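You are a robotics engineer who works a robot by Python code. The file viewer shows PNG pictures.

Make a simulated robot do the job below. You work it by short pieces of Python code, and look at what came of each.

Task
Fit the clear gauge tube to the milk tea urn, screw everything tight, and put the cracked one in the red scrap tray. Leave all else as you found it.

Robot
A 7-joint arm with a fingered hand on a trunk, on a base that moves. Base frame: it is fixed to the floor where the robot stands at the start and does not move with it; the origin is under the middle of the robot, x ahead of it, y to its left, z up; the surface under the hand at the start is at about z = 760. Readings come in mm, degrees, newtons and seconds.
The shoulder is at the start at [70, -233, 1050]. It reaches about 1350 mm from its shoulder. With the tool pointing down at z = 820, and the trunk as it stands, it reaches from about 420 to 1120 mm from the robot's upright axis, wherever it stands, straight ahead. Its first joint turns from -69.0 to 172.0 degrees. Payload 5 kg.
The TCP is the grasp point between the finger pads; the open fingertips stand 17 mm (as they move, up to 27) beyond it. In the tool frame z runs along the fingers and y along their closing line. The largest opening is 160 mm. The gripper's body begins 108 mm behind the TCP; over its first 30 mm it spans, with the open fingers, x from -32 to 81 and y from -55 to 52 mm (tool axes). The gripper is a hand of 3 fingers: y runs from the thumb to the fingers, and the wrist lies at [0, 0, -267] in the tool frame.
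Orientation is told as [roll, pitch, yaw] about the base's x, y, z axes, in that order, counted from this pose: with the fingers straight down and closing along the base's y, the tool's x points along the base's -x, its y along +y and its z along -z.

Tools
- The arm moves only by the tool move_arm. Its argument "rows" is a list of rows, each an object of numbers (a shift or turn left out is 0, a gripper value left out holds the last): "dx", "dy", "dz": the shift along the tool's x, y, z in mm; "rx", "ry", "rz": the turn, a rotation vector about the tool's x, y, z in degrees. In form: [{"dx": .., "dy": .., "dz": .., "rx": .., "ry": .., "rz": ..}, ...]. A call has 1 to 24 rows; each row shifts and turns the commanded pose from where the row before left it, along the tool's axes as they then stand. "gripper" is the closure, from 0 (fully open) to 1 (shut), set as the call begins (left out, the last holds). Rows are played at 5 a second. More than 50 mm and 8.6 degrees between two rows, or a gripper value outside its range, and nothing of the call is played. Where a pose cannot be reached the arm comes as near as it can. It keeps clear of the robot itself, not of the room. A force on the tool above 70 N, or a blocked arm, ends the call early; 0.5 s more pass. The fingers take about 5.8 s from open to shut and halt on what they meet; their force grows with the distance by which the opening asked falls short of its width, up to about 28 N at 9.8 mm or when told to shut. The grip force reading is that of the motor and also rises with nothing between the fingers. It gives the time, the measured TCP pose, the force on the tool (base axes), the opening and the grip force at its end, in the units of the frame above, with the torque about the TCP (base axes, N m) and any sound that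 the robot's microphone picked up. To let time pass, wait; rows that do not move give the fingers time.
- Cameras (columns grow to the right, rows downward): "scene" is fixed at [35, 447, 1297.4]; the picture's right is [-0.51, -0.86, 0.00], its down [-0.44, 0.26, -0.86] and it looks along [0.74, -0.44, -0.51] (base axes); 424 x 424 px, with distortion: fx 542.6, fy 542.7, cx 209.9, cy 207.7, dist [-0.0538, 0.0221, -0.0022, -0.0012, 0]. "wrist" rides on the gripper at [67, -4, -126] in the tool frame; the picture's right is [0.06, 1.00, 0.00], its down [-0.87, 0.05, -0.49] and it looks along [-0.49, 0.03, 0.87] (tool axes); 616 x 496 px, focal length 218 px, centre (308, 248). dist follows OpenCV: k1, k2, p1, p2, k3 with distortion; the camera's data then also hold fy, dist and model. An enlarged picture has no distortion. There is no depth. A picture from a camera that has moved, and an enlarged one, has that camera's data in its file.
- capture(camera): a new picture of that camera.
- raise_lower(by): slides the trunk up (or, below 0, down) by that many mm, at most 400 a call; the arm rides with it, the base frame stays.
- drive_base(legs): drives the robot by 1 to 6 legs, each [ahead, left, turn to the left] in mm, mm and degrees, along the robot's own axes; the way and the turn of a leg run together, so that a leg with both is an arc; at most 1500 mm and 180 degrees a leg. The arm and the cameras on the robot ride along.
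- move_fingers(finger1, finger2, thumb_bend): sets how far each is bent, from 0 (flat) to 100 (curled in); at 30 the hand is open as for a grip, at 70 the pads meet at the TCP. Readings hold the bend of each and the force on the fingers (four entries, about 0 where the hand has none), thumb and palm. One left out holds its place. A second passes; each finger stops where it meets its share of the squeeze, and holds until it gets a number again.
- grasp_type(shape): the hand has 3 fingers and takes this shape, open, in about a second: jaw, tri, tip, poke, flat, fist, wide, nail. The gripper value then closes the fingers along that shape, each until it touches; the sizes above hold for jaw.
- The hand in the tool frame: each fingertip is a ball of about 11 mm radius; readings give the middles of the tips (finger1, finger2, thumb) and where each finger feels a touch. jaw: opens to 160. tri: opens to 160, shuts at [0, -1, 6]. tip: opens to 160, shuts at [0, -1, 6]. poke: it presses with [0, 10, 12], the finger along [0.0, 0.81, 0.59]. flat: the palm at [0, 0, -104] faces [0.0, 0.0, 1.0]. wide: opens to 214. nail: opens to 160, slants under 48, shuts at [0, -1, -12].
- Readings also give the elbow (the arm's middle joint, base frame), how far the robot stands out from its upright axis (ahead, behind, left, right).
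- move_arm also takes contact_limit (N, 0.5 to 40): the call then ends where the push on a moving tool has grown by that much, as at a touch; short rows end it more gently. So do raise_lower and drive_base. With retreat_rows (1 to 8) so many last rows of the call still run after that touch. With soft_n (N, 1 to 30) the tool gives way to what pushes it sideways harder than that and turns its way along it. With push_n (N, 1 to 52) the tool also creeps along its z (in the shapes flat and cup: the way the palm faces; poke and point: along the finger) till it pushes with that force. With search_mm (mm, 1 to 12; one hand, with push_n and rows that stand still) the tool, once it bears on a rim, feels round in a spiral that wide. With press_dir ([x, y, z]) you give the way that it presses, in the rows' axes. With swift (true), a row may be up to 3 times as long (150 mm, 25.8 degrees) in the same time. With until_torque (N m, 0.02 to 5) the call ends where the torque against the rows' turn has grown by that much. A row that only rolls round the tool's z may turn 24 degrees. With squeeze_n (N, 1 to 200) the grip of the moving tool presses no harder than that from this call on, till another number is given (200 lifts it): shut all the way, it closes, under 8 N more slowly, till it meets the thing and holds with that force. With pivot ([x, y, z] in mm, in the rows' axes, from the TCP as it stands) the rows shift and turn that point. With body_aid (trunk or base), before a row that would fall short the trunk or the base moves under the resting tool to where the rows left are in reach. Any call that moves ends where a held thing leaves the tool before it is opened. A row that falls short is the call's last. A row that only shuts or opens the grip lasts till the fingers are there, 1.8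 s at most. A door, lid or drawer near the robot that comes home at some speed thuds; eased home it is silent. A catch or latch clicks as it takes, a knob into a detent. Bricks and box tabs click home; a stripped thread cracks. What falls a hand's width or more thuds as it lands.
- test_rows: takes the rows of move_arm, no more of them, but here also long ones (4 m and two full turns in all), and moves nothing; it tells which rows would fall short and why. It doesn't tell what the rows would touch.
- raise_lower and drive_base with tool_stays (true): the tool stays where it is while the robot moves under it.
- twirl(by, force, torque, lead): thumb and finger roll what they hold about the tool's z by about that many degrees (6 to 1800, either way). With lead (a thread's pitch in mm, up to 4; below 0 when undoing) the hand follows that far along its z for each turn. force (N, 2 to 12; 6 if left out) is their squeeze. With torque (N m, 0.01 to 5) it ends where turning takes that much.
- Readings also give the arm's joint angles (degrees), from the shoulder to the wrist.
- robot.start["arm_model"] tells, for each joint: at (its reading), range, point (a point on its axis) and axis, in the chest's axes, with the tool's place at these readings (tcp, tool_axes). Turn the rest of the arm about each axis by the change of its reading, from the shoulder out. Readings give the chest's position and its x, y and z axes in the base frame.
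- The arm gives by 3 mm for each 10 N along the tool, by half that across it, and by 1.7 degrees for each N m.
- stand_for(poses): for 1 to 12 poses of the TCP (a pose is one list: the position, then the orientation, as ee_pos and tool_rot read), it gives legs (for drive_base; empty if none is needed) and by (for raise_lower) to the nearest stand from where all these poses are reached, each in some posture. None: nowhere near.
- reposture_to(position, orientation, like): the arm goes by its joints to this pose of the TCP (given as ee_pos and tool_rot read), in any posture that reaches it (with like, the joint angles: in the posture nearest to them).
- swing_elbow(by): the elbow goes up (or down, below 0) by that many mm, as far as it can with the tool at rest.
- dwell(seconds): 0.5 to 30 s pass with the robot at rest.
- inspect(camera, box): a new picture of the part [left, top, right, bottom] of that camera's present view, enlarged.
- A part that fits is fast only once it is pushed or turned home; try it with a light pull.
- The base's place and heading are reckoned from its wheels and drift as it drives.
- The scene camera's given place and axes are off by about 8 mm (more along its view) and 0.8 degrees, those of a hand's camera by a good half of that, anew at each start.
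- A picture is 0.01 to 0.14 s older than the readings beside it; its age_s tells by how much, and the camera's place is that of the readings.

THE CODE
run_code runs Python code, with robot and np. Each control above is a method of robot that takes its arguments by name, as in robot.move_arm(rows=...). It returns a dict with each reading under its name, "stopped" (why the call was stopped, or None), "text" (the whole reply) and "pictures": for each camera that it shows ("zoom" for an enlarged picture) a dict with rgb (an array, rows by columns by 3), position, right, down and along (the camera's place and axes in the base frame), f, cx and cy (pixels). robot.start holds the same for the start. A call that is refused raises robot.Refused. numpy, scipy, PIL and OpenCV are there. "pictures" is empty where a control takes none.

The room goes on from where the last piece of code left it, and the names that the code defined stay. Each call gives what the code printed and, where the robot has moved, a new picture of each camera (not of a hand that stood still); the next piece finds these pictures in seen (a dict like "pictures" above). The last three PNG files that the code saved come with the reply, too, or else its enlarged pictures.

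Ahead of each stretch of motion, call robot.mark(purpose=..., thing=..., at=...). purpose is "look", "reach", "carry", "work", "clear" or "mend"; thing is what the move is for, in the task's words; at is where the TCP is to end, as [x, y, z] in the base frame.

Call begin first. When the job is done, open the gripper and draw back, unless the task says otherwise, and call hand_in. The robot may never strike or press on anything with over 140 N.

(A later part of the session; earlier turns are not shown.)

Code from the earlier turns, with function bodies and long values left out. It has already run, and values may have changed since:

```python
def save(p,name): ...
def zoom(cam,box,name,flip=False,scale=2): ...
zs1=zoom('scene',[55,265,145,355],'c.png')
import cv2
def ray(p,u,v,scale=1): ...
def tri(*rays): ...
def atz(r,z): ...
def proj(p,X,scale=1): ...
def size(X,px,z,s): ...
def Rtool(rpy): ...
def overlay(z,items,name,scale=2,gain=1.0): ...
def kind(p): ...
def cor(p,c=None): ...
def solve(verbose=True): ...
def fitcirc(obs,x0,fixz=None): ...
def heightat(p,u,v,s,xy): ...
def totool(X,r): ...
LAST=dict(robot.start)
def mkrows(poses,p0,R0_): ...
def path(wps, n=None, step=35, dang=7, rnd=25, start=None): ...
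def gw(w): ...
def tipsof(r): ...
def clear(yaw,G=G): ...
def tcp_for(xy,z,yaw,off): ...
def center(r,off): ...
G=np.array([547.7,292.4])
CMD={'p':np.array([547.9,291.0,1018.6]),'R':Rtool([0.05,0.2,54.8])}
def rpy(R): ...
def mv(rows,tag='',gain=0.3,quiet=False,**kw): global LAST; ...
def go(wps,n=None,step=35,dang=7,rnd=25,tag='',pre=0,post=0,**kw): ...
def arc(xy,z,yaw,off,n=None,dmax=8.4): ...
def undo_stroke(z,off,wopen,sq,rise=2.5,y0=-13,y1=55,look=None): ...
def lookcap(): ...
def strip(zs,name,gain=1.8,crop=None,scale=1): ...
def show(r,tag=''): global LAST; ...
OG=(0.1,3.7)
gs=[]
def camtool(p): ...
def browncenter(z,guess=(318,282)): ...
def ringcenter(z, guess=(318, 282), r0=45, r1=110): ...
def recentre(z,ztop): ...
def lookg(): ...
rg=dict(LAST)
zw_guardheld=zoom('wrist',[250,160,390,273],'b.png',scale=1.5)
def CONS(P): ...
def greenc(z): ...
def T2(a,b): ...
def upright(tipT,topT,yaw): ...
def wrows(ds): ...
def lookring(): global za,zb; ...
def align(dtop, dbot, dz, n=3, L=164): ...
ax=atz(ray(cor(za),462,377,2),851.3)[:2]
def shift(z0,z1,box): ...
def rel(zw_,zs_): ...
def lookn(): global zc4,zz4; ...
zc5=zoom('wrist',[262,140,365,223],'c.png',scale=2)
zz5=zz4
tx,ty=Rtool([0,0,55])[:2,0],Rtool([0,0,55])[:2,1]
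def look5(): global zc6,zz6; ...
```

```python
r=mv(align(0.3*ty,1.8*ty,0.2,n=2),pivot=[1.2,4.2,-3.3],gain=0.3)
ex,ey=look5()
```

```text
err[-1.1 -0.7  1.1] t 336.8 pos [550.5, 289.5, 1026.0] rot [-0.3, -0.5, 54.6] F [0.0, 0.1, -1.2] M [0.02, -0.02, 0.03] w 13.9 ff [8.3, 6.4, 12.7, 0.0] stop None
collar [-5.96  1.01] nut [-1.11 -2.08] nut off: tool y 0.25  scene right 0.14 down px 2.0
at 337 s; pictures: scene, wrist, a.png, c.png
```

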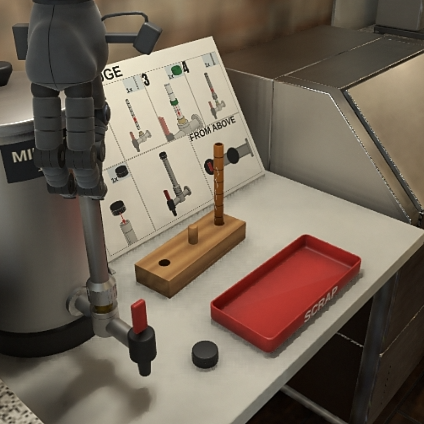

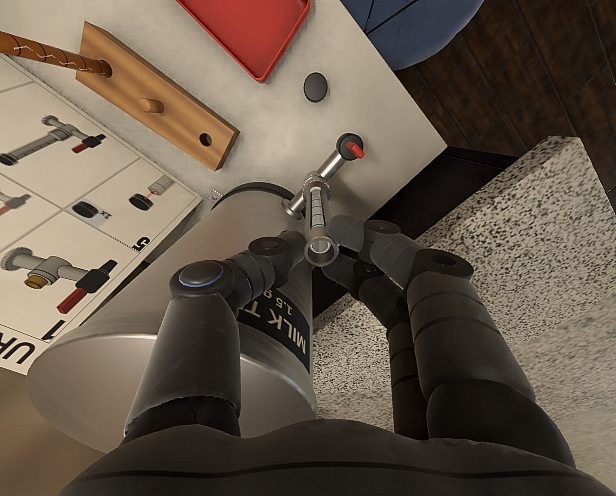

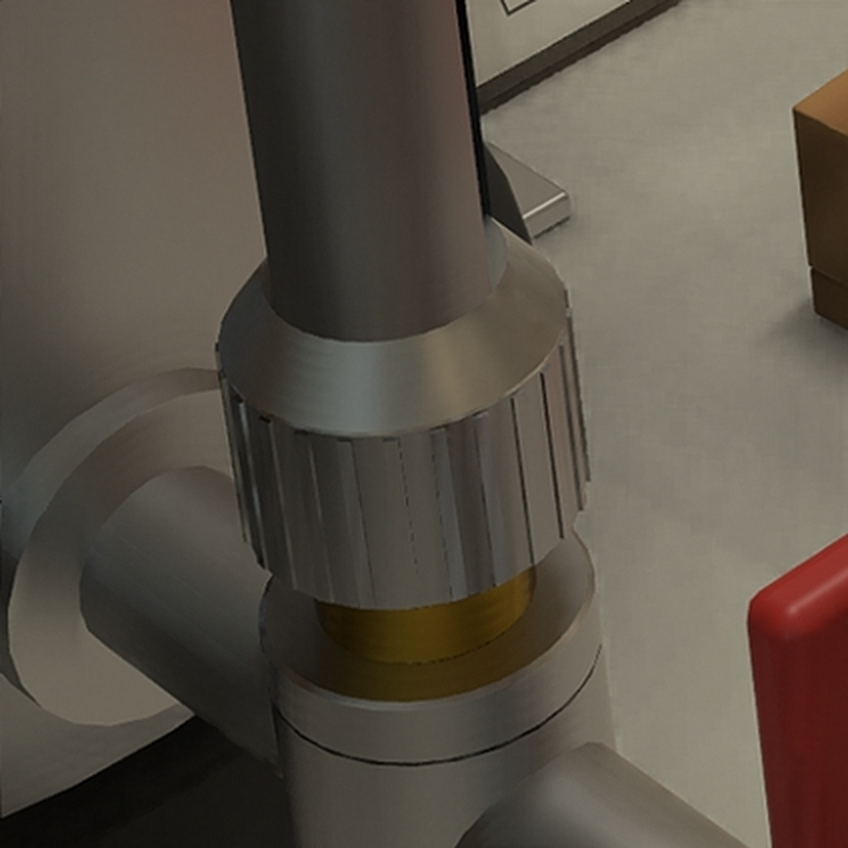

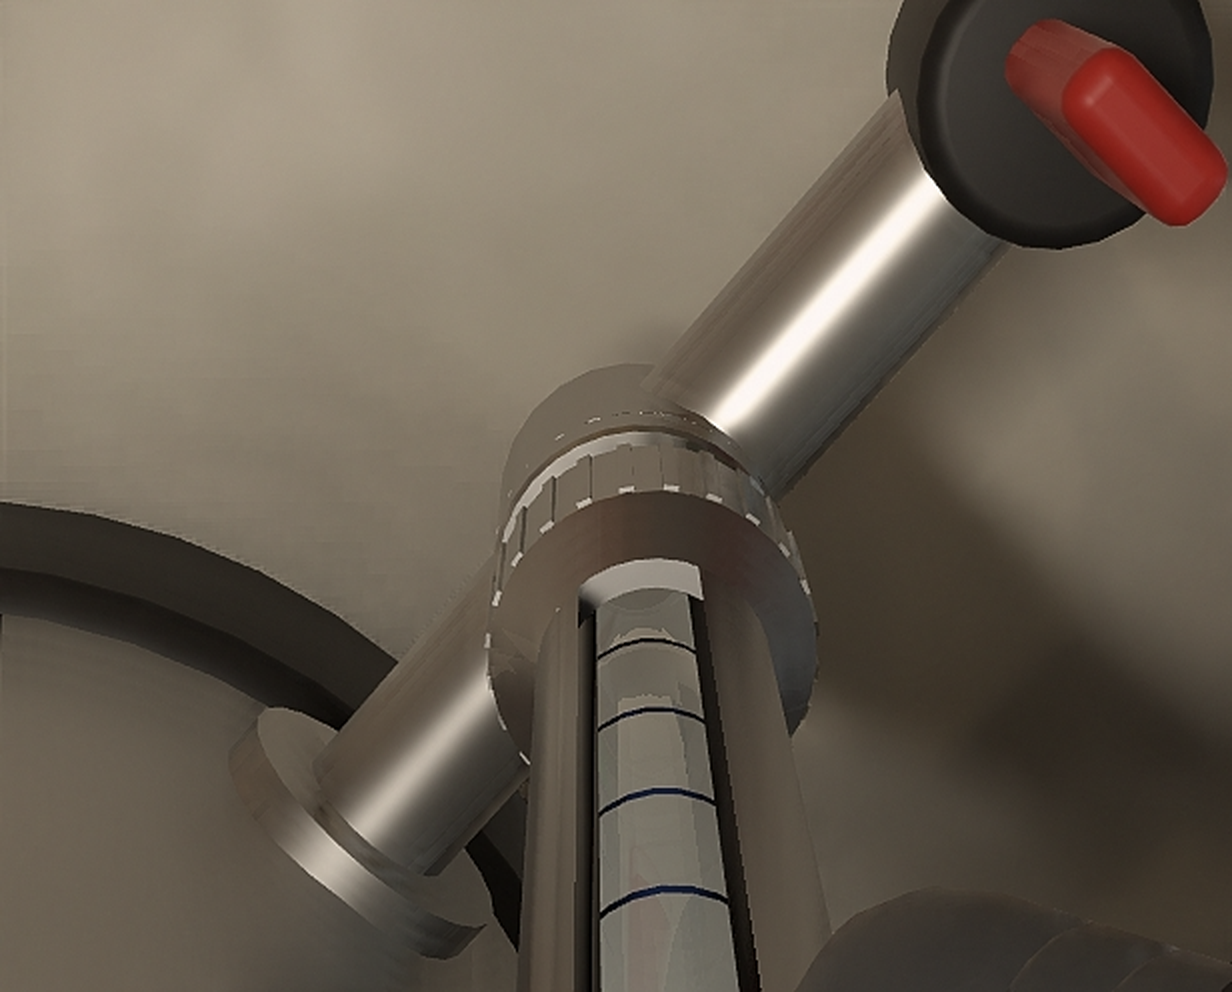

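```python
r=mv(wrows([[0.15,-0.1,-0.8]]+[[0,0,-1.0]]*3+[[0,0,-1.5]]*6),contact_limit=4)
za=zoom('scene',[55,265,145,355],'b.png'); strip([gs[-1][1],za],'b.png',crop=(100,0,350,300),scale=2.4,gain=1.4)
```

```text
err[-0.7 -0.4 11.2] t 338.5 pos [550.7, 289.7, 1024.2] rot [-0.2, -0.5, 54.6] F [-0.1, 1.1, 0.8] M [0.0, 0.01, -0.01] w 13.9 ff [8.6, 6.6, 12.8, 0.1] stop stopped in row 5: the force on the tool changed by as much as was asked; the commanded pose now lies on the row's line, as far along as the tool got
      {'stopped in row 5': "the force on the tool changed by as much as was asked; the commanded pose now lies on the row's line, as far along as the tool got"}
at 338 s; pictures: scene, wrist, b.png
```

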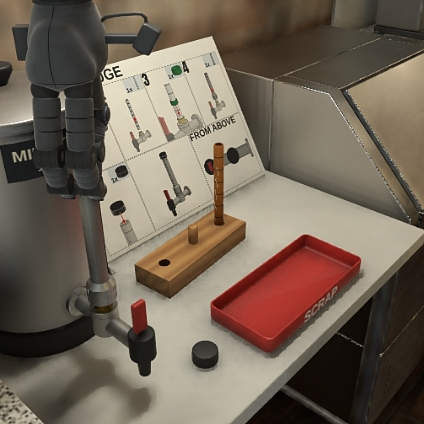

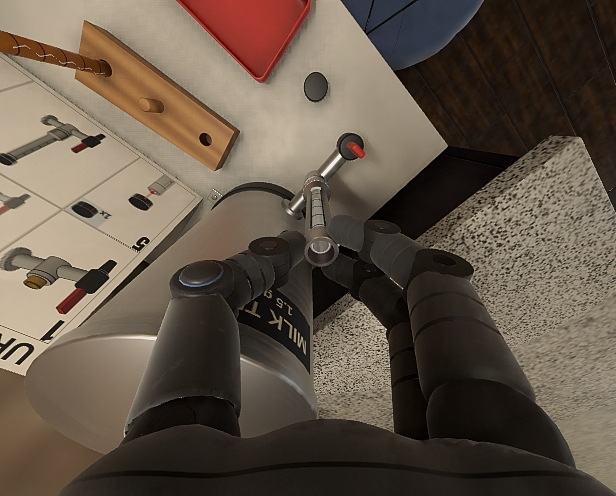

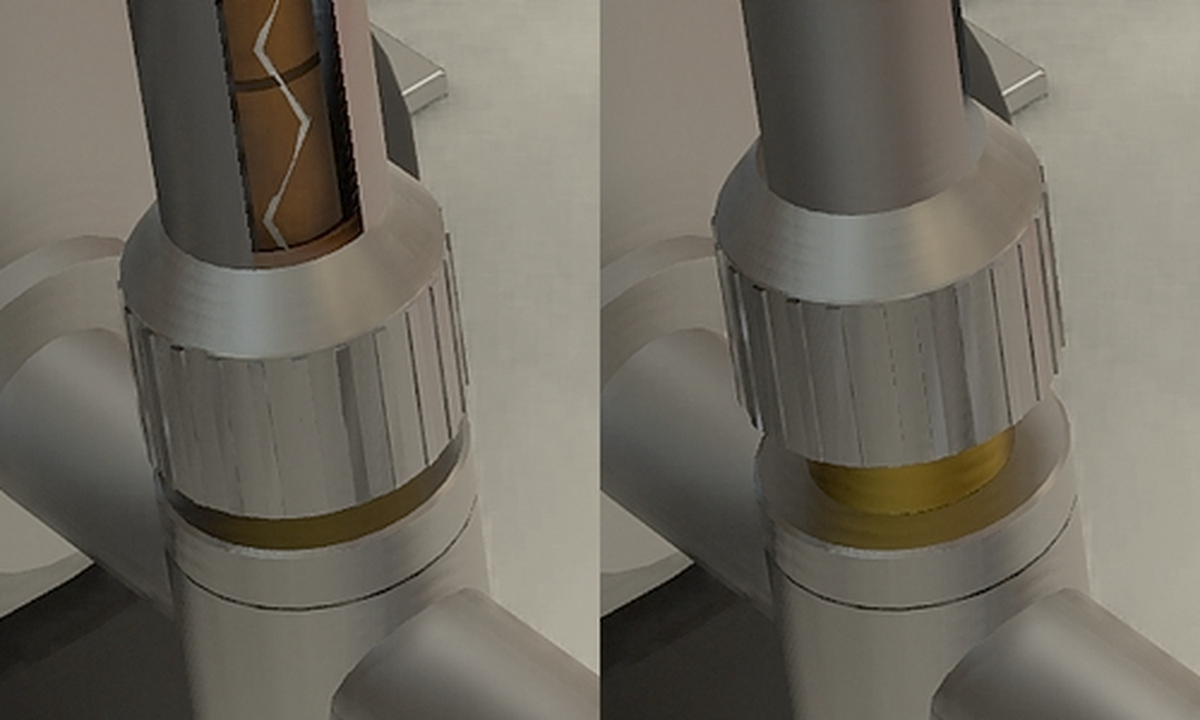

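```python
ex,ey=look5()
overlay(cor(zz6),[('circ',np.r_[ax,851.3],16.5),('circ',np.r_[ax,886.3],17.0)],'a.png',scale=3,gain=1.8)
zb=zoom('wrist',[250,160,390,273],'b.png',scale=1.5)
strip([zw_guardheld,zb],'b.png',crop=(200,30,380,210),scale=4.5,gain=1.2)
print(rg['tool_rot'],LAST['tool_rot'])
r=robot.dwell(seconds=0.5) if False else None
```

```text
collar [-4.37  0.1 ] nut [ 0.6  -2.83] nut off: tool y 0.29  scene right -0.04 down px 3.6
[0.1, 0.3, 54.9] [-0.2, -0.5, 54.6]
at 338 s; pictures: c.png, a.png, b.png
```

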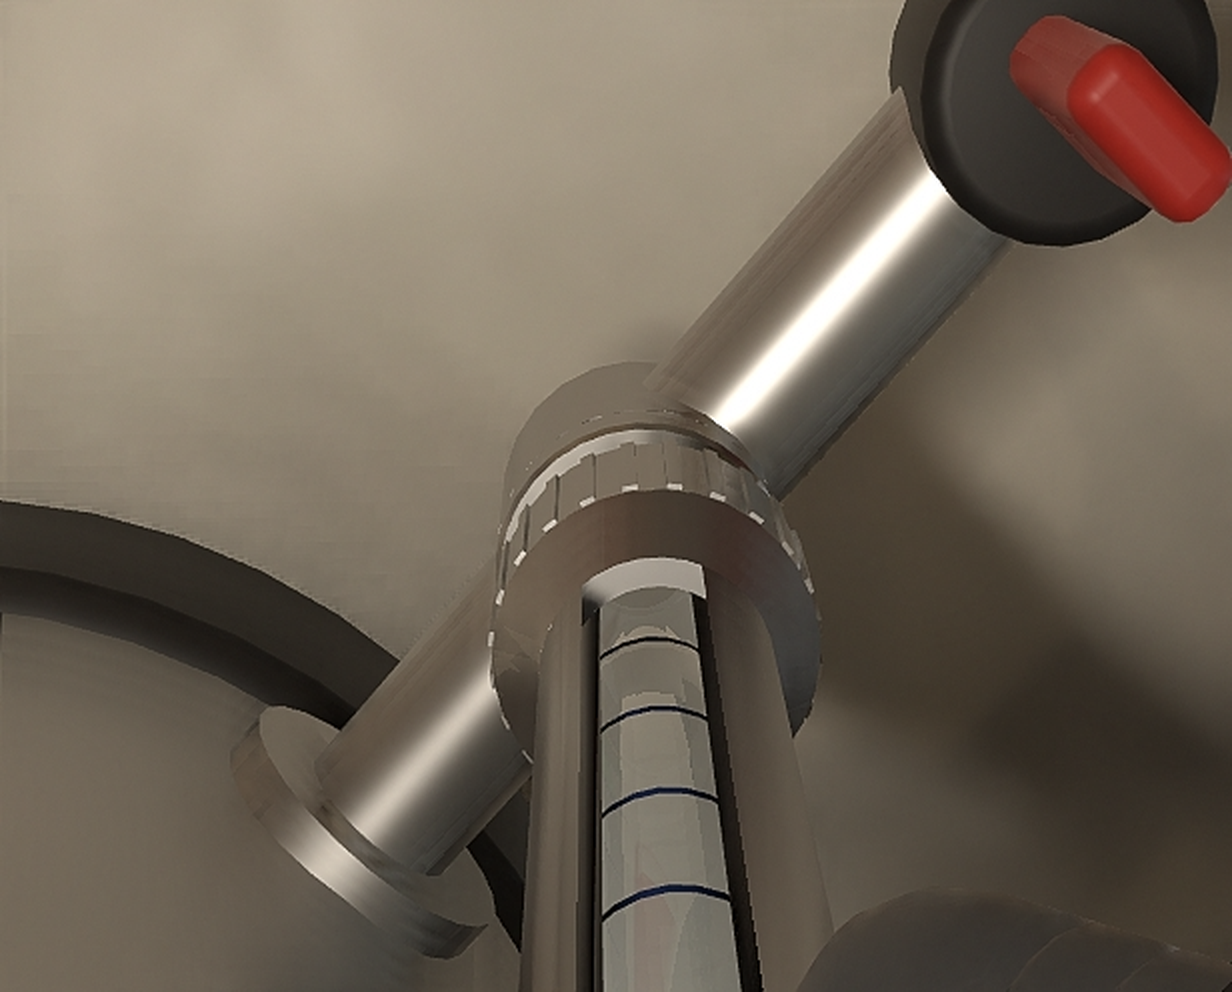

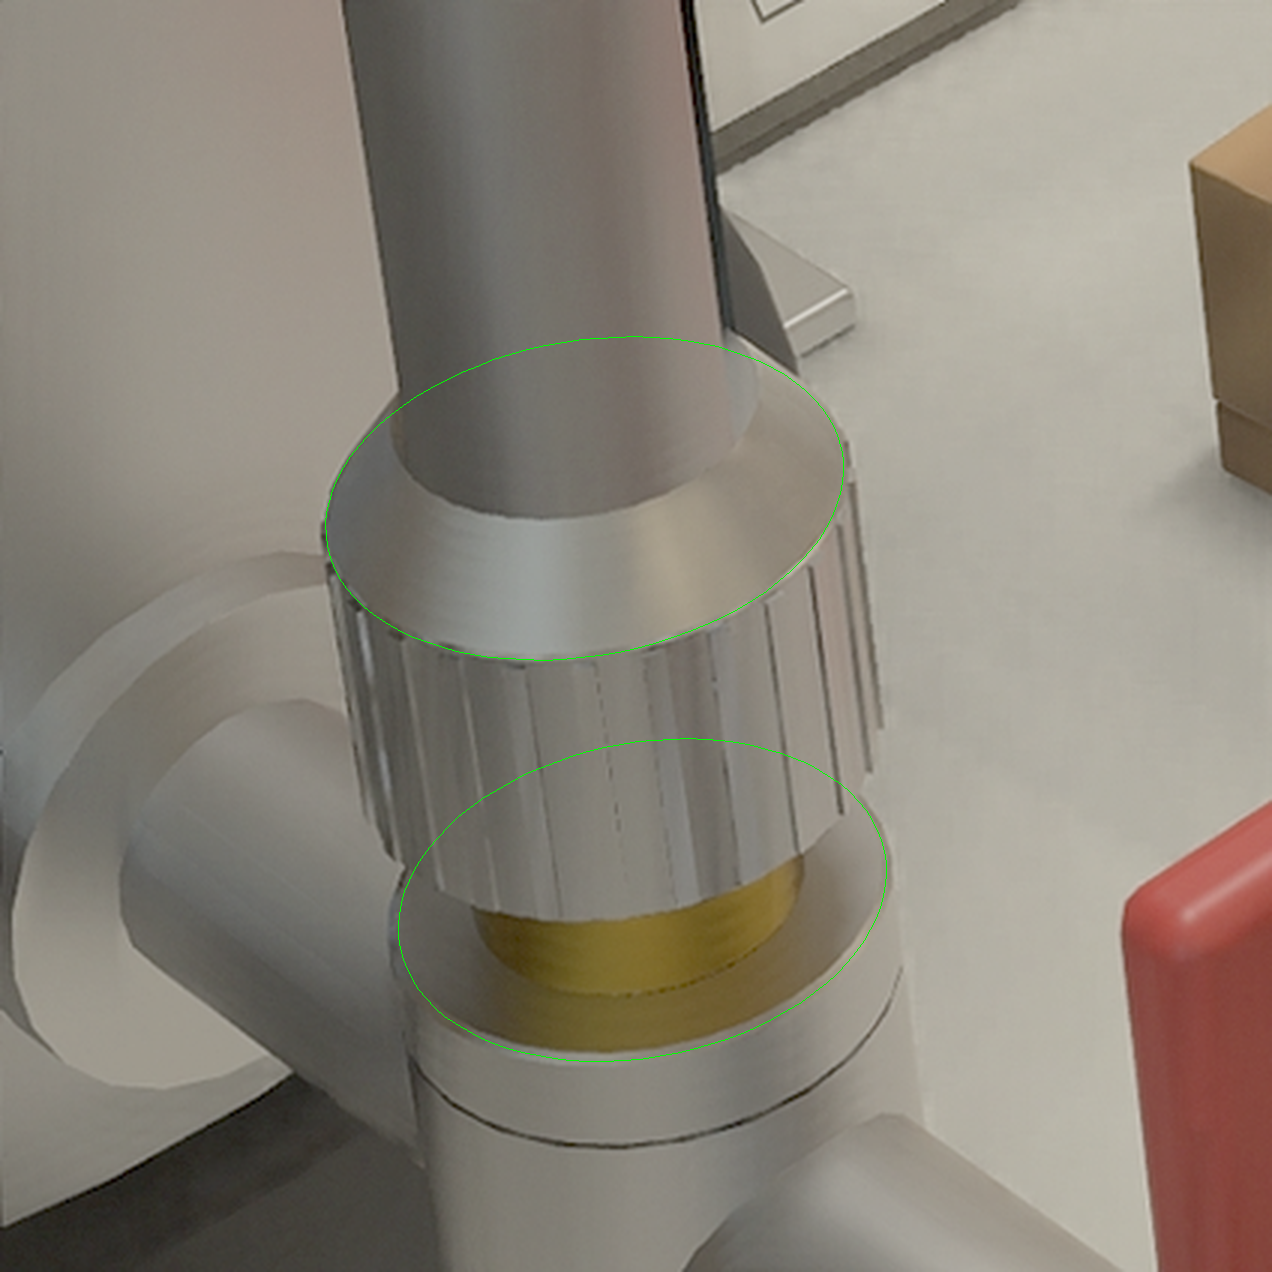

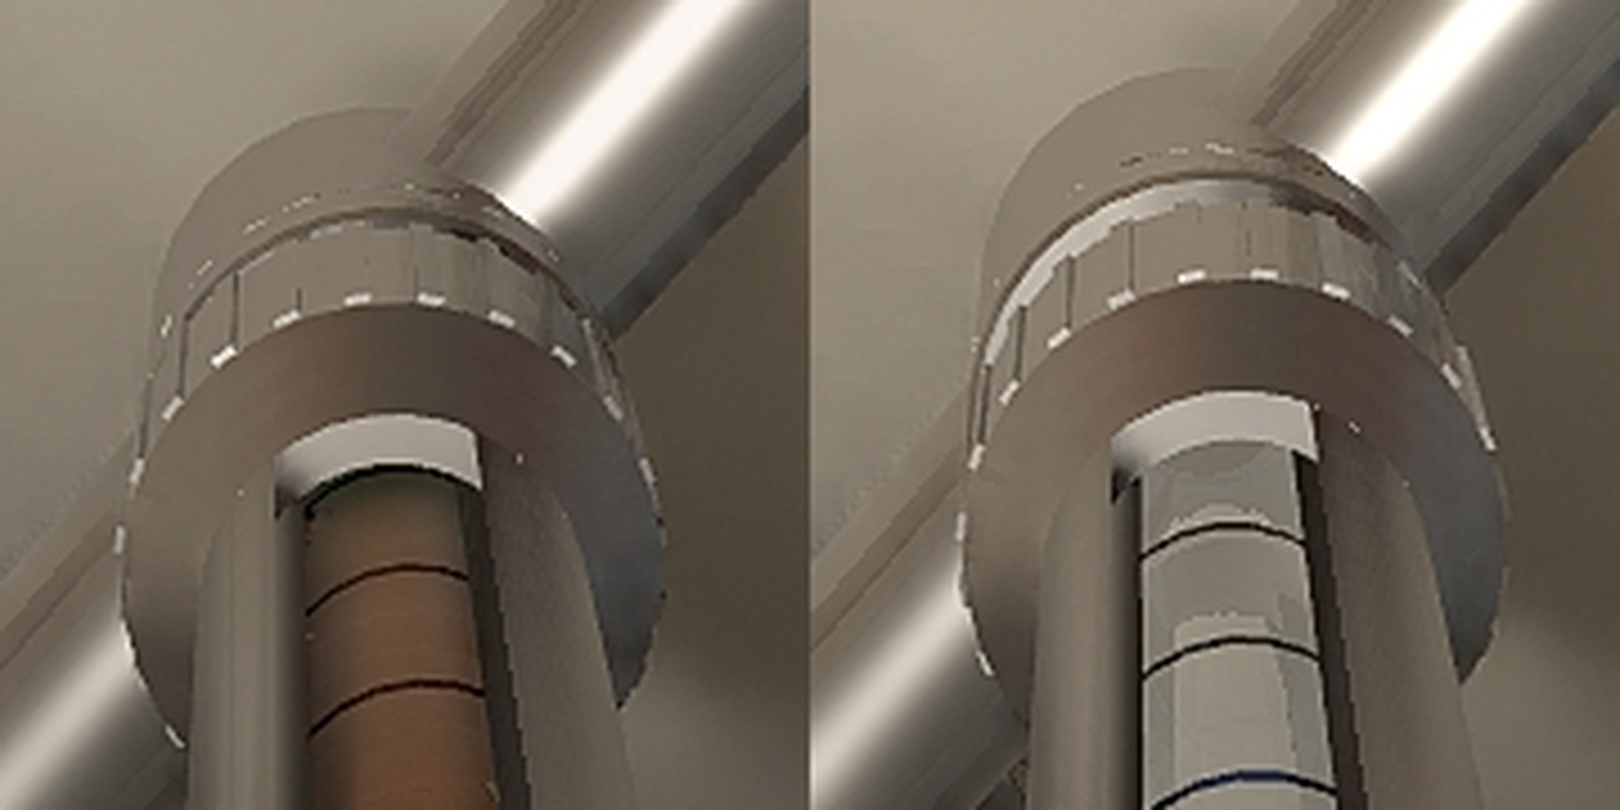

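```python
def spin(angles,dzs=None):
    v=CMD['R'].T@np.array([0,0,1.]); dzs=dzs or [0]*len(angles)
    return [dict(zip(('dx','dy','dz','rx','ry','rz'),[float(x) for x in(*(v*d),*(v*a))])) for a,d in zip(angles,dzs)]
robot.mark(purpose='work',thing='gauge guard (screw on)',at=[547,289,1013])
r=mv(spin([-3]*4+[-5]*11),pivot=[0.2,3.8,5],push_n=3,until_torque=0.25)
print(r['text'][-600:])
za=zoom('scene',[55,265,145,355],'b.png'); strip([gs[-1][1],za],'b.png',crop=(100,0,350,300),scale=2.4,gain=1.4)
```

```text
err[ 0.2  1.3 -8.4] t 341.8 pos [547.1, 289.0, 1016.6] rot [0.2, -0.4, -11.8] F [-0.2, -1.4, 3.3] M [0.03, 0.0, 0.04] w 14.7 ff [9.0, 6.3, 13.5, 0.1] stop None
 jaw
bend: [66.0, 67.0, 67.0]
finger forces: [9.0, 6.3, 0.0, 0.0, 13.5, 0.1]
fingertips: [[14.8, 18.0, 6.0], [-14.3, 16.6, 6.5], [0.3, -16.2, 4.0]]
touch: [[9.7, 12.8, 5.7], [-7.8, 13.2, 4.8], [-0.3, -7.6, 4.0]]
joint angles: [130.8, -4.9, -94.8, 96.2, -76.1, 38.9, 116.0]
elbow: [492.6, -149.2, 1414.4]
joints allow a turn about the tool's z of: [50.0, -280.0]
trunk travel left (down, up): [-443.0, 497.0]
robot x, y, heading: [-0.2, 1.6, 0.0]
stands out: [607.0, 280.0, 362.0, 309.0]
chest position: [4.1, -0.8, 1052.3]
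chest axes: [[1.0, 0.0, -0.0039], [0.0, 1.0, 0.0008], [0.0039, -0.0008, 1.0]]
at 342 s; pictures: scene, wrist, b.png
```

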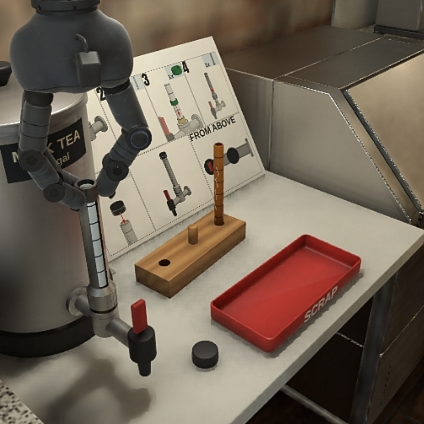

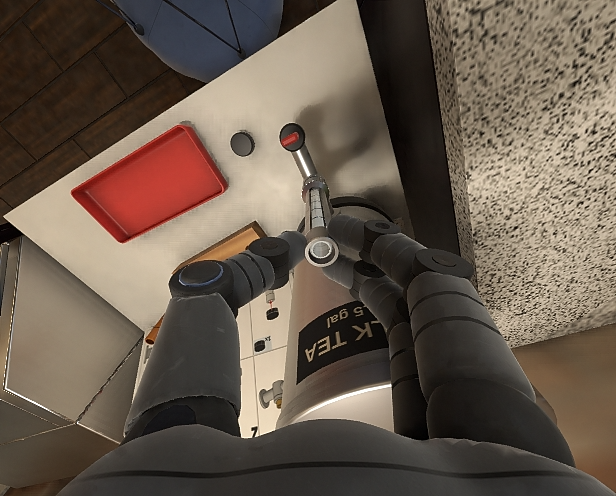

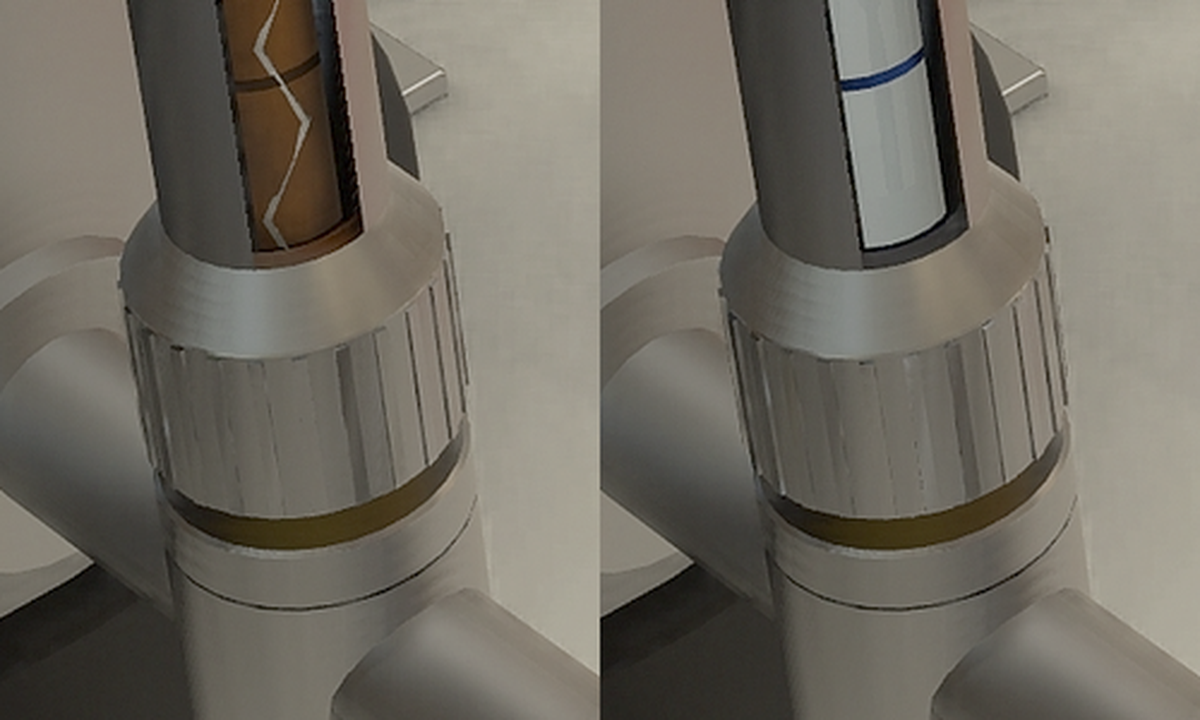

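```python
def do_stroke(z,off,wopen,sq,sink=0.6,y0=55,y1=-13,look=None,tq=0.2,n=8):
    r=mv([{}]+arc(G,z,y0,off),'back',gripper=gw(wopen),gain=0.25)
    assert not r['stopped']
    if look: look()
    a=(y0-y1)/n
    r=mv([{}]+[{'rz':a,'dz':sink/n}]*n,'turn',gripper=1,squeeze_n=sq,pivot=[off[0],off[1],0],gain=0,until_torque=tq)
    return r
hs=[]; nh=1
def lookh(): hs.append((nh,robot.inspect(camera='scene',box=[55,265,145,355])['pictures']['zoom'],robot.inspect(camera='wrist',box=[268,205,371,288])['pictures']['zoom'],dict(LAST)))
for i in range(3):
    r=do_stroke(1016.3-0.25*nh,OG,27,14,look=lookh); nh+=1
    if r['stopped'] or np.hypot(*r['wrist_force'][:2])>7: break
strip([c[1] for c in hs[-4:]],'a.png',crop=(100,0,350,300),scale=1.6,gain=1.4)
strip([c[2] for c in hs[-2:]],'b.png',gain=1.4)
print([ringcenter(c[2]) for c in hs])
```

```text
back err[ 0.4 -0.9 -0.5] t 345.8 pos [551.2, 289.5, 1015.6] rot [-0.1, 0.2, 54.7] F [-0.2, 0.4, 0.1] M [-0.01, 0.02, -0.01] w 27.2 ff [0.1, 0.1, 0.1, 0.0] stop None
turn err[-2.1 -0.7 -0.9] t 348.9 pos [544.3, 287.9, 1014.9] rot [-0.3, 0.1, -13.2] F [-4.5, 0.4, 1.4] M [0.04, 0.03, 0.09] w 13.7 ff [8.8, 5.7, 12.7, 0.0] stop None
back err[ 0.1 -0.4 -0.1] t 352.9 pos [551.0, 290.0, 1015.7] rot [-0.1, 0.4, 54.9] F [0.5, 0.2, -0.1] M [-0.02, 0.01, -0.01] w 27.8 ff [0.0, 0.0, 0.0, 0.0] stop None
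turn err[-1.  -0.4 -1.3] t 355.9 pos [545.8, 288.4, 1013.9] rot [-0.2, 0.0, -13.2] F [-1.3, 1.0, 0.0] M [0.05, -0.05, 0.06] w 14.1 ff [7.1, 6.7, 11.6, 0.1] stop None
back err[ 1.1  0.1 -0.3] t 359.2 pos [552.0, 290.5, 1015.0] rot [0.0, 0.3, 54.8] F [0.6, 0.0, -0.8] M [0.04, 0.01, 0.0] w 27.9 ff [0.0, 0.1, 0.1, 0.0] stop None
turn err[-1.9 -0.1 -1.3] t 362.4 pos [545.5, 288.6, 1013.8] rot [-0.2, 0.2, -13.1] F [0.9, -0.7, 0.8] M [-0.02, -0.01, 0.0] w 11.8 ff [7.3, 7.3, 13.3, 0.1] stop None
[((317.6343688964844, 278.2400207519531), (89.51348876953125, 100.45486450195312), 83.769775390625), ((314.0061340332031, 273.3201599121094), (90.30467224121094, 101.42133331298828), 84.96326446533203), ((313.8389587402344, 291.8464660644531), (129.47036743164062, 135.6454620361328), 75.33013153076172)]
at 362 s; pictures: scene, wrist, a.png, b.png
```

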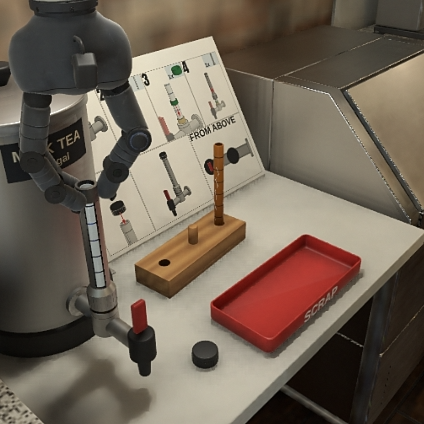

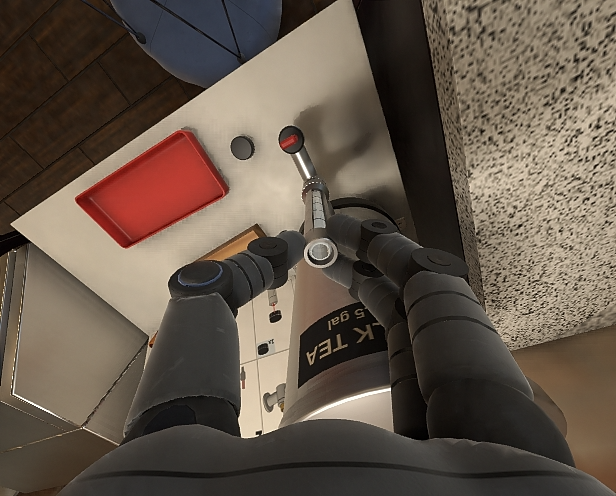

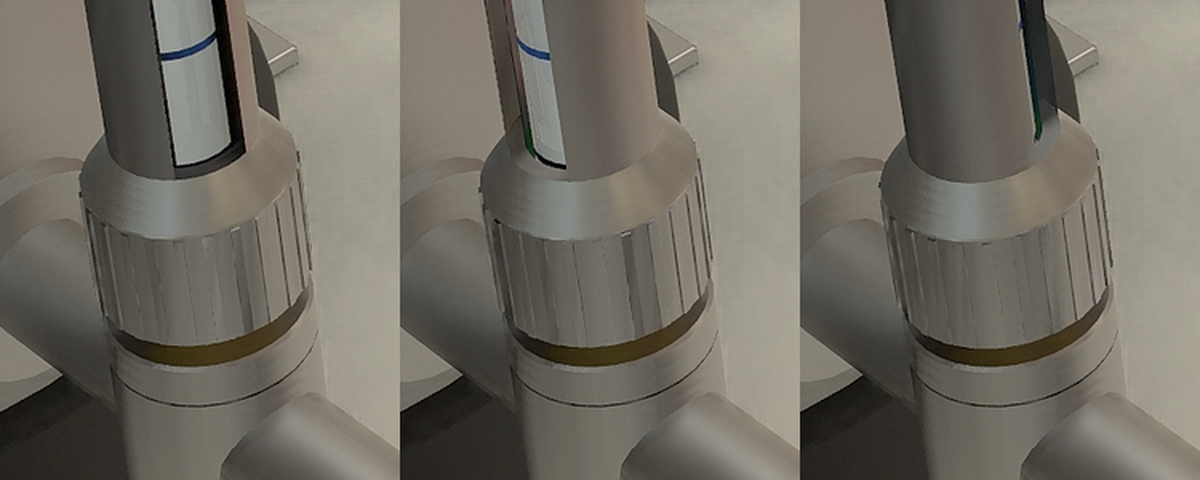

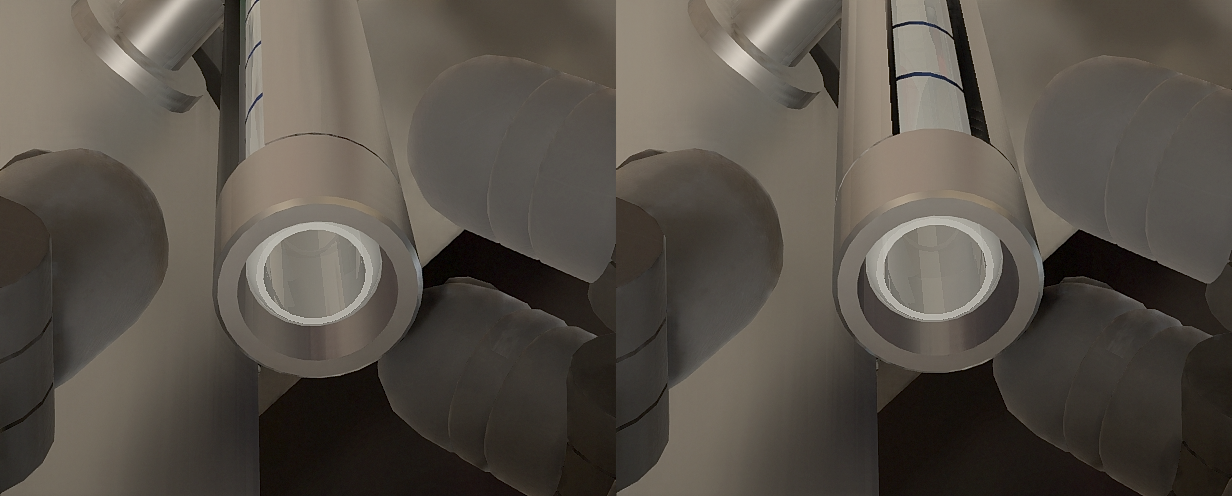

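```python
ref=hs[1][2]
def lookh():
    z=robot.inspect(camera='wrist',box=[268,205,371,288])['pictures']['zoom']
    hs.append((nh,robot.inspect(camera='scene',box=[55,265,145,355])['pictures']['zoom'],z,dict(LAST)))
    a=cv2.cvtColor(ref['rgb'],cv2.COLOR_RGB2GRAY)[190:385,210:425]; b=cv2.cvtColor(z['rgb'],cv2.COLOR_RGB2GRAY)[160:415,180:455]
    S=cv2.matchTemplate(b,a,cv2.TM_CCOEFF_NORMED); j,i=np.unravel_index(S.argmax(),S.shape)
    c=np.array([317+i-30,290+j-30]); o=np.array([-(c[1]-285)/7.4,(c[0]-316)/8.6])
    cc=G-(CMD['R']@np.r_[o,0])[:2]; now=(CMD['p']+CMD['R']@[OG[0],OG[1],0])[:2]
    CMD['p'][:2]+=0.6*(cc-now); print('   off',o.round(1),round(float(S.max()),2))
for i in range(10):
    r=do_stroke(1016.3-0.25*nh,OG,27,14,look=lookh); nh+=1
    if r['stopped'] or np.hypot(*r['wrist_force'][:2])>8: break
print(nh)
strip([c[1] for c in hs[-4:]],'a.png',crop=(100,0,350,300),scale=1.6,gain=1.4)
strip([c[2] for c in hs[-2:]],'b.png',gain=1.4)
```

```text
back err[ 0.7  1.2 -1.4] t 365.6 pos [551.5, 291.6, 1013.8] rot [-0.1, 0.1, 55.1] F [0.0, 0.1, -0.2] M [-0.02, 0.07, -0.04] w 26.7 ff [0.0, 0.1, 0.0, 0.1] stop None
   off [-0.5 -0.3] 0.92
turn err[ 0.2  0.4 -0.5] t 368.7 pos [547.5, 289.0, 1014.0] rot [0.0, 0.1, -13.2] F [4.2, -0.8, 0.4] M [0.05, 0.0, 0.03] w 12.7 ff [6.2, 4.4, 9.1, 0.0] stop None
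back err[ 0.8  0.3 -1.2] t 371.9 pos [551.5, 290.6, 1014.1] rot [0.2, 0.5, 54.6] F [-0.5, -0.2, 0.7] M [0.0, 0.02, 0.0] w 27.9 ff [0.0, 0.0, 0.0, 0.0] stop None
   off [-0.3  0.3] 0.92
turn err[ 0.2  0.5 -0.8] t 374.9 pos [547.6, 289.0, 1014.1] rot [0.1, 0.2, -13.3] F [2.2, -0.2, 2.4] M [0.03, 0.01, 0.06] w 14.4 ff [8.0, 6.7, 12.0, 0.0] stop None
back err[ 0.9 -1.2 -1.1] t 378.1 pos [551.7, 289.2, 1013.8] rot [0.0, 0.0, 55.2] F [0.2, 0.5, 0.5] M [0.01, -0.03, 0.03] w 26.3 ff [0.0, 0.0, 0.1, 0.1] stop None
   off [-0.8 -0.8] 0.89
turn err[ 0.9  0.1 -1.2] t 380.9 pos [547.2, 288.3, 1013.0] rot [0.1, 0.1, -13.0] F [-0.3, -2.1, 0.8] M [-0.03, 0.04, 0.06] w 11.8 ff [8.5, 7.7, 14.1, 0.0] stop None
back err[1.  1.5 1.2] t 384.2 pos [551.8, 291.9, 1015.8] rot [0.2, 0.1, 55.0] F [0.3, 0.2, 0.0] M [-0.02, 0.01, -0.03] w 26.5 ff [0.1, 0.1, 0.0, 0.0] stop None
   off [0.  0.8] 0.9
turn err[ 0.4 -0.2 -0.6] t 387.1 pos [547.5, 287.9, 1013.8] rot [0.3, 0.1, -13.4] F [-2.2, -3.7, 0.5] M [-0.02, 0.03, 0.05] w 13.0 ff [9.1, 5.5, 14.5, 0.0] stop None
back err[ 0.6 -0.2 -0.8] t 390.8 pos [551.3, 290.2, 1013.1] rot [-0.1, 0.1, 54.7] F [-0.9, 0.1, -1.4] M [-0.02, 0.0, -0.02] w 27.3 ff [0.0, 0.1, 0.0, 0.0] stop None
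   off [-0.7 -0.6] 0.88
turn err[ 0.3  0.6 -1.3] t 394.0 pos [546.8, 288.5, 1012.3] rot [0.0, -0.3, -13.3] F [0.2, -4.9, 0.2] M [-0.01, 0.02, 0.04] w 12.2 ff [7.2, 5.3, 14.6, 0.0] stop None
back err[1.  1.2 2.1] t 398.0 pos [551.8, 291.4, 1016.1] rot [0.0, 0.2, 55.0] F [0.0, -1.0, 0.0] M [-0.03, 0.0, 0.03] w 27.0 ff [0.0, 0.0, 0.0, 0.0] stop None
   off [0.3 0.1] 0.87
turn err[ 0.7  0.3 -0.9] t 401.1 pos [548.4, 288.9, 1013.6] rot [0.3, 0.0, -13.4] F [3.1, -2.7, 1.8] M [-0.02, -0.02, 0.01] w 10.3 ff [7.3, 6.3, 14.3, 0.0] stop None
back err[ 0.7  1.9 -1.4] t 405.2 pos [551.5, 292.1, 1012.3] rot [0.0, 0.0, 55.1] F [-0.1, -0.9, -0.2] M [0.01, -0.01, 0.02] w 26.2 ff [0.1, 0.0, 0.0, 0.0] stop None
   off [-0.7  0. ] 0.87
turn err[1.  0.7 0.1] t 408.3 pos [547.7, 289.1, 1012.8] rot [0.2, -0.3, -12.8] F [-0.7, -1.4, -0.4] M [0.01, 0.01, 0.0] w 12.6 ff [8.3, 3.7, 11.9, 0.1] stop None
back err[1.1 1.4 0.5] t 411.5 pos [551.9, 291.7, 1013.8] rot [0.0, 0.1, 54.9] F [-0.1, -0.6, -0.9] M [0.0, -0.01, -0.01] w 26.0 ff [0.0, 0.0, 0.0, 0.0] stop None
   off [-0.4  0. ] 0.85
turn err[ 1.5  1.3 -1.1] t 414.6 pos [548.4, 289.4, 1012.1] rot [0.2, -0.3, -13.6] F [0.0, -3.8, 0.5] M [-0.01, -0.04, 0.04] w 11.4 ff [8.9, 4.7, 15.2, 0.1] stop None
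back err[ 1.4  1.  -0.3] t 417.8 pos [552.2, 291.3, 1013.0] rot [-0.1, 0.1, 55.2] F [0.3, -0.7, -0.1] M [-0.01, 0.0, -0.01] w 26.1 ff [0.0, 0.1, 0.1, 0.0] stop None
   off [-0.7  0.2] 0.83
turn err[ 1.4  1.9 -1.9] t 420.9 pos [548.4, 289.6, 1011.1] rot [0.2, 0.1, -13.0] F [0.4, -4.9, 1.2] M [-0.03, 0.04, 0.06] w 11.5 ff [10.1, 5.1, 16.1, 0.0] stop None
back err[1.1 3.  0.1] t 424.6 pos [551.9, 293.3, 1013.2] rot [-0.1, 0.0, 54.9] F [0.0, -0.1, 0.2] M [-0.01, -0.02, -0.01] w 26.0 ff [0.0, 0.1, 0.0, 0.0] stop None
   off [ 0.4 -0.3] 0.84
turn err[ 2.1  0.1 -0.9] t 427.6 pos [549.3, 288.6, 1011.2] rot [0.1, -0.3, -13.2] F [1.0, -5.6, -1.1] M [-0.03, -0.01, 0.04] w 13.2 ff [8.2, 4.9, 15.3, 0.0] stop None
14
at 428 s; pictures: scene, wrist, a.png, b.png
```

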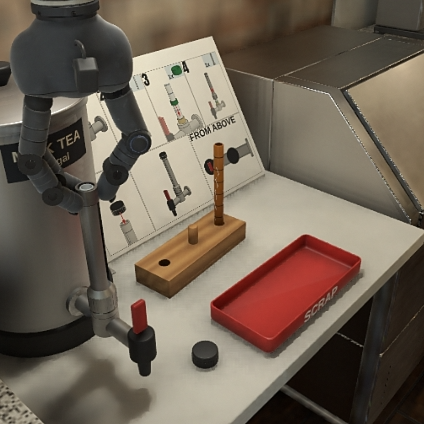

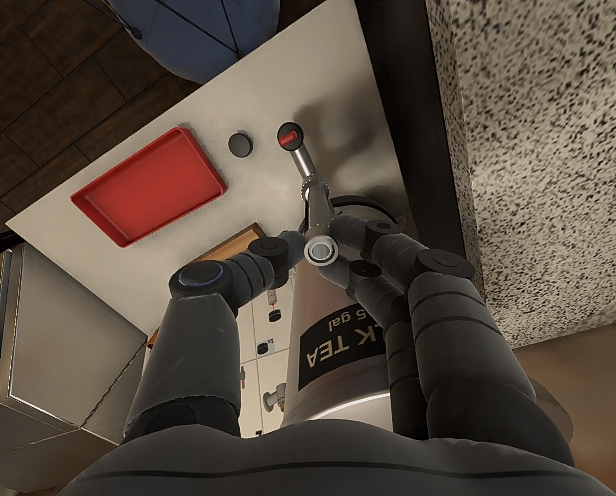

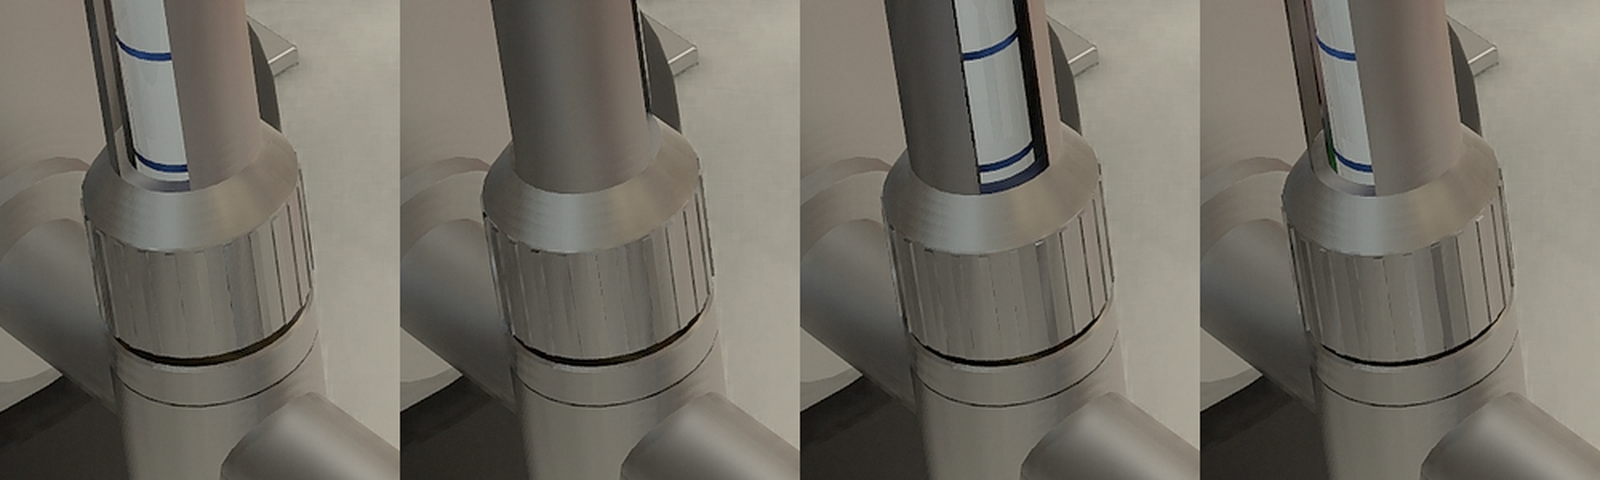

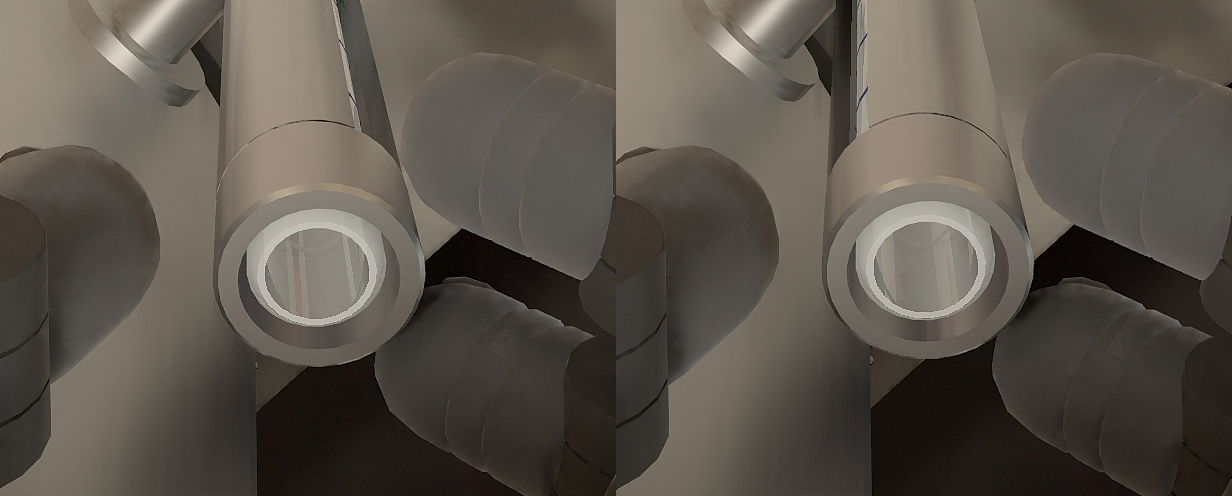

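```python
CMD['p']-=Rtool([0,0,55])@np.array([1.3,0,0])
def lookh():
    z=robot.inspect(camera='wrist',box=[268,205,371,288])['pictures']['zoom']
    hs.append((nh,robot.inspect(camera='scene',box=[55,265,145,355])['pictures']['zoom'],z,dict(LAST)))
    a=cv2.cvtColor(ref['rgb'],cv2.COLOR_RGB2GRAY)[190:385,210:425]; b=cv2.cvtColor(z['rgb'],cv2.COLOR_RGB2GRAY)[160:415,180:455]
    S=cv2.matchTemplate(b,a,cv2.TM_CCOEFF_NORMED); j,i=np.unravel_index(S.argmax(),S.shape)
    c=np.array([316+i-30,278+j-30]); o=np.array([-(c[1]-285)/7.4,(c[0]-316)/8.6])
    cc=G-(CMD['R']@np.r_[o,0])[:2]; now=(CMD['p']+CMD['R']@[OG[0],OG[1],0])[:2]
    CMD['p'][:2]+=0.5*(cc-now); print('   off',o.round(1),round(float(S.max()),2))
for i in range(6):
    r=do_stroke(1016.3-0.25*nh,OG,27,14 if nh<16 else 28,look=lookh,tq=0.2); nh+=1
    if r['stopped'] or np.hypot(*r['wrist_force'][:2])>8 or r['moment'][2]>0.13: break
print(nh)
za=zoom('scene',[55,265,145,355],'b.png')
strip([c[1] for c in hs[-2:]]+[za,zs1],'a.png',crop=(100,0,350,300),scale=1.6,gain=1.4)
strip([c[2] for c in hs[-2:]],'b.png',gain=1.4)
```

```text
back err[-0.3  0.2 -1.8] t 431.7 pos [550.5, 290.6, 1010.9] rot [0.1, -0.3, 55.2] F [-0.2, 0.4, -0.3] M [0.0, 0.0, 0.0] w 26.5 ff [0.0, 0.1, 0.0, 0.1] stop None
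   off [-1.2 -0.6] 0.82
turn err[ 0.7  1.7 -0.8] t 434.6 pos [546.9, 290.0, 1010.8] rot [0.3, 0.0, -13.0] F [-1.3, -1.0, -0.5] M [-0.01, 0.0, -0.01] w 13.2 ff [7.7, 5.9, 12.0, 0.0] stop None
back err[ 1.   1.2 -1.3] t 438.0 pos [552.0, 291.5, 1011.1] rot [-0.2, 0.1, 55.1] F [1.2, -0.4, -0.4] M [0.01, 0.03, 0.03] w 27.4 ff [0.0, 0.0, 0.1, 0.0] stop None
   off [-0.9  0.5] 0.81
turn err[-0.6  1.8 -1.1] t 441.1 pos [547.0, 289.9, 1010.4] rot [0.0, 0.1, -13.2] F [3.9, -2.0, -0.5] M [-0.02, -0.05, 0.02] w 14.0 ff [4.2, 5.2, 9.2, 0.1] stop None
back err[ 0.9  0.6 -0.5] t 444.3 pos [551.8, 291.0, 1011.5] rot [0.0, -0.1, 54.8] F [0.6, 0.6, -1.0] M [-0.04, -0.01, 0.03] w 27.2 ff [0.0, 0.0, 0.0, 0.1] stop None
   off [0.4 0.2] 0.81
turn err[ 1.   0.3 -1.2] t 447.9 pos [548.5, 288.7, 1010.3] rot [0.3, -0.1, -12.8] F [1.7, -3.5, -0.1] M [0.05, -0.01, 0.17] w 10.4 ff [23.1, 15.7, 27.8, 0.0] stop stopped in row 9: the torque grew by the amount asked; the commanded pose is now the measured one
      {'stopped in row 9': 'the torque grew by the amount asked; the commanded pose is now the measured one'}
17
at 448 s; pictures: scene, wrist, a.png, b.png
```

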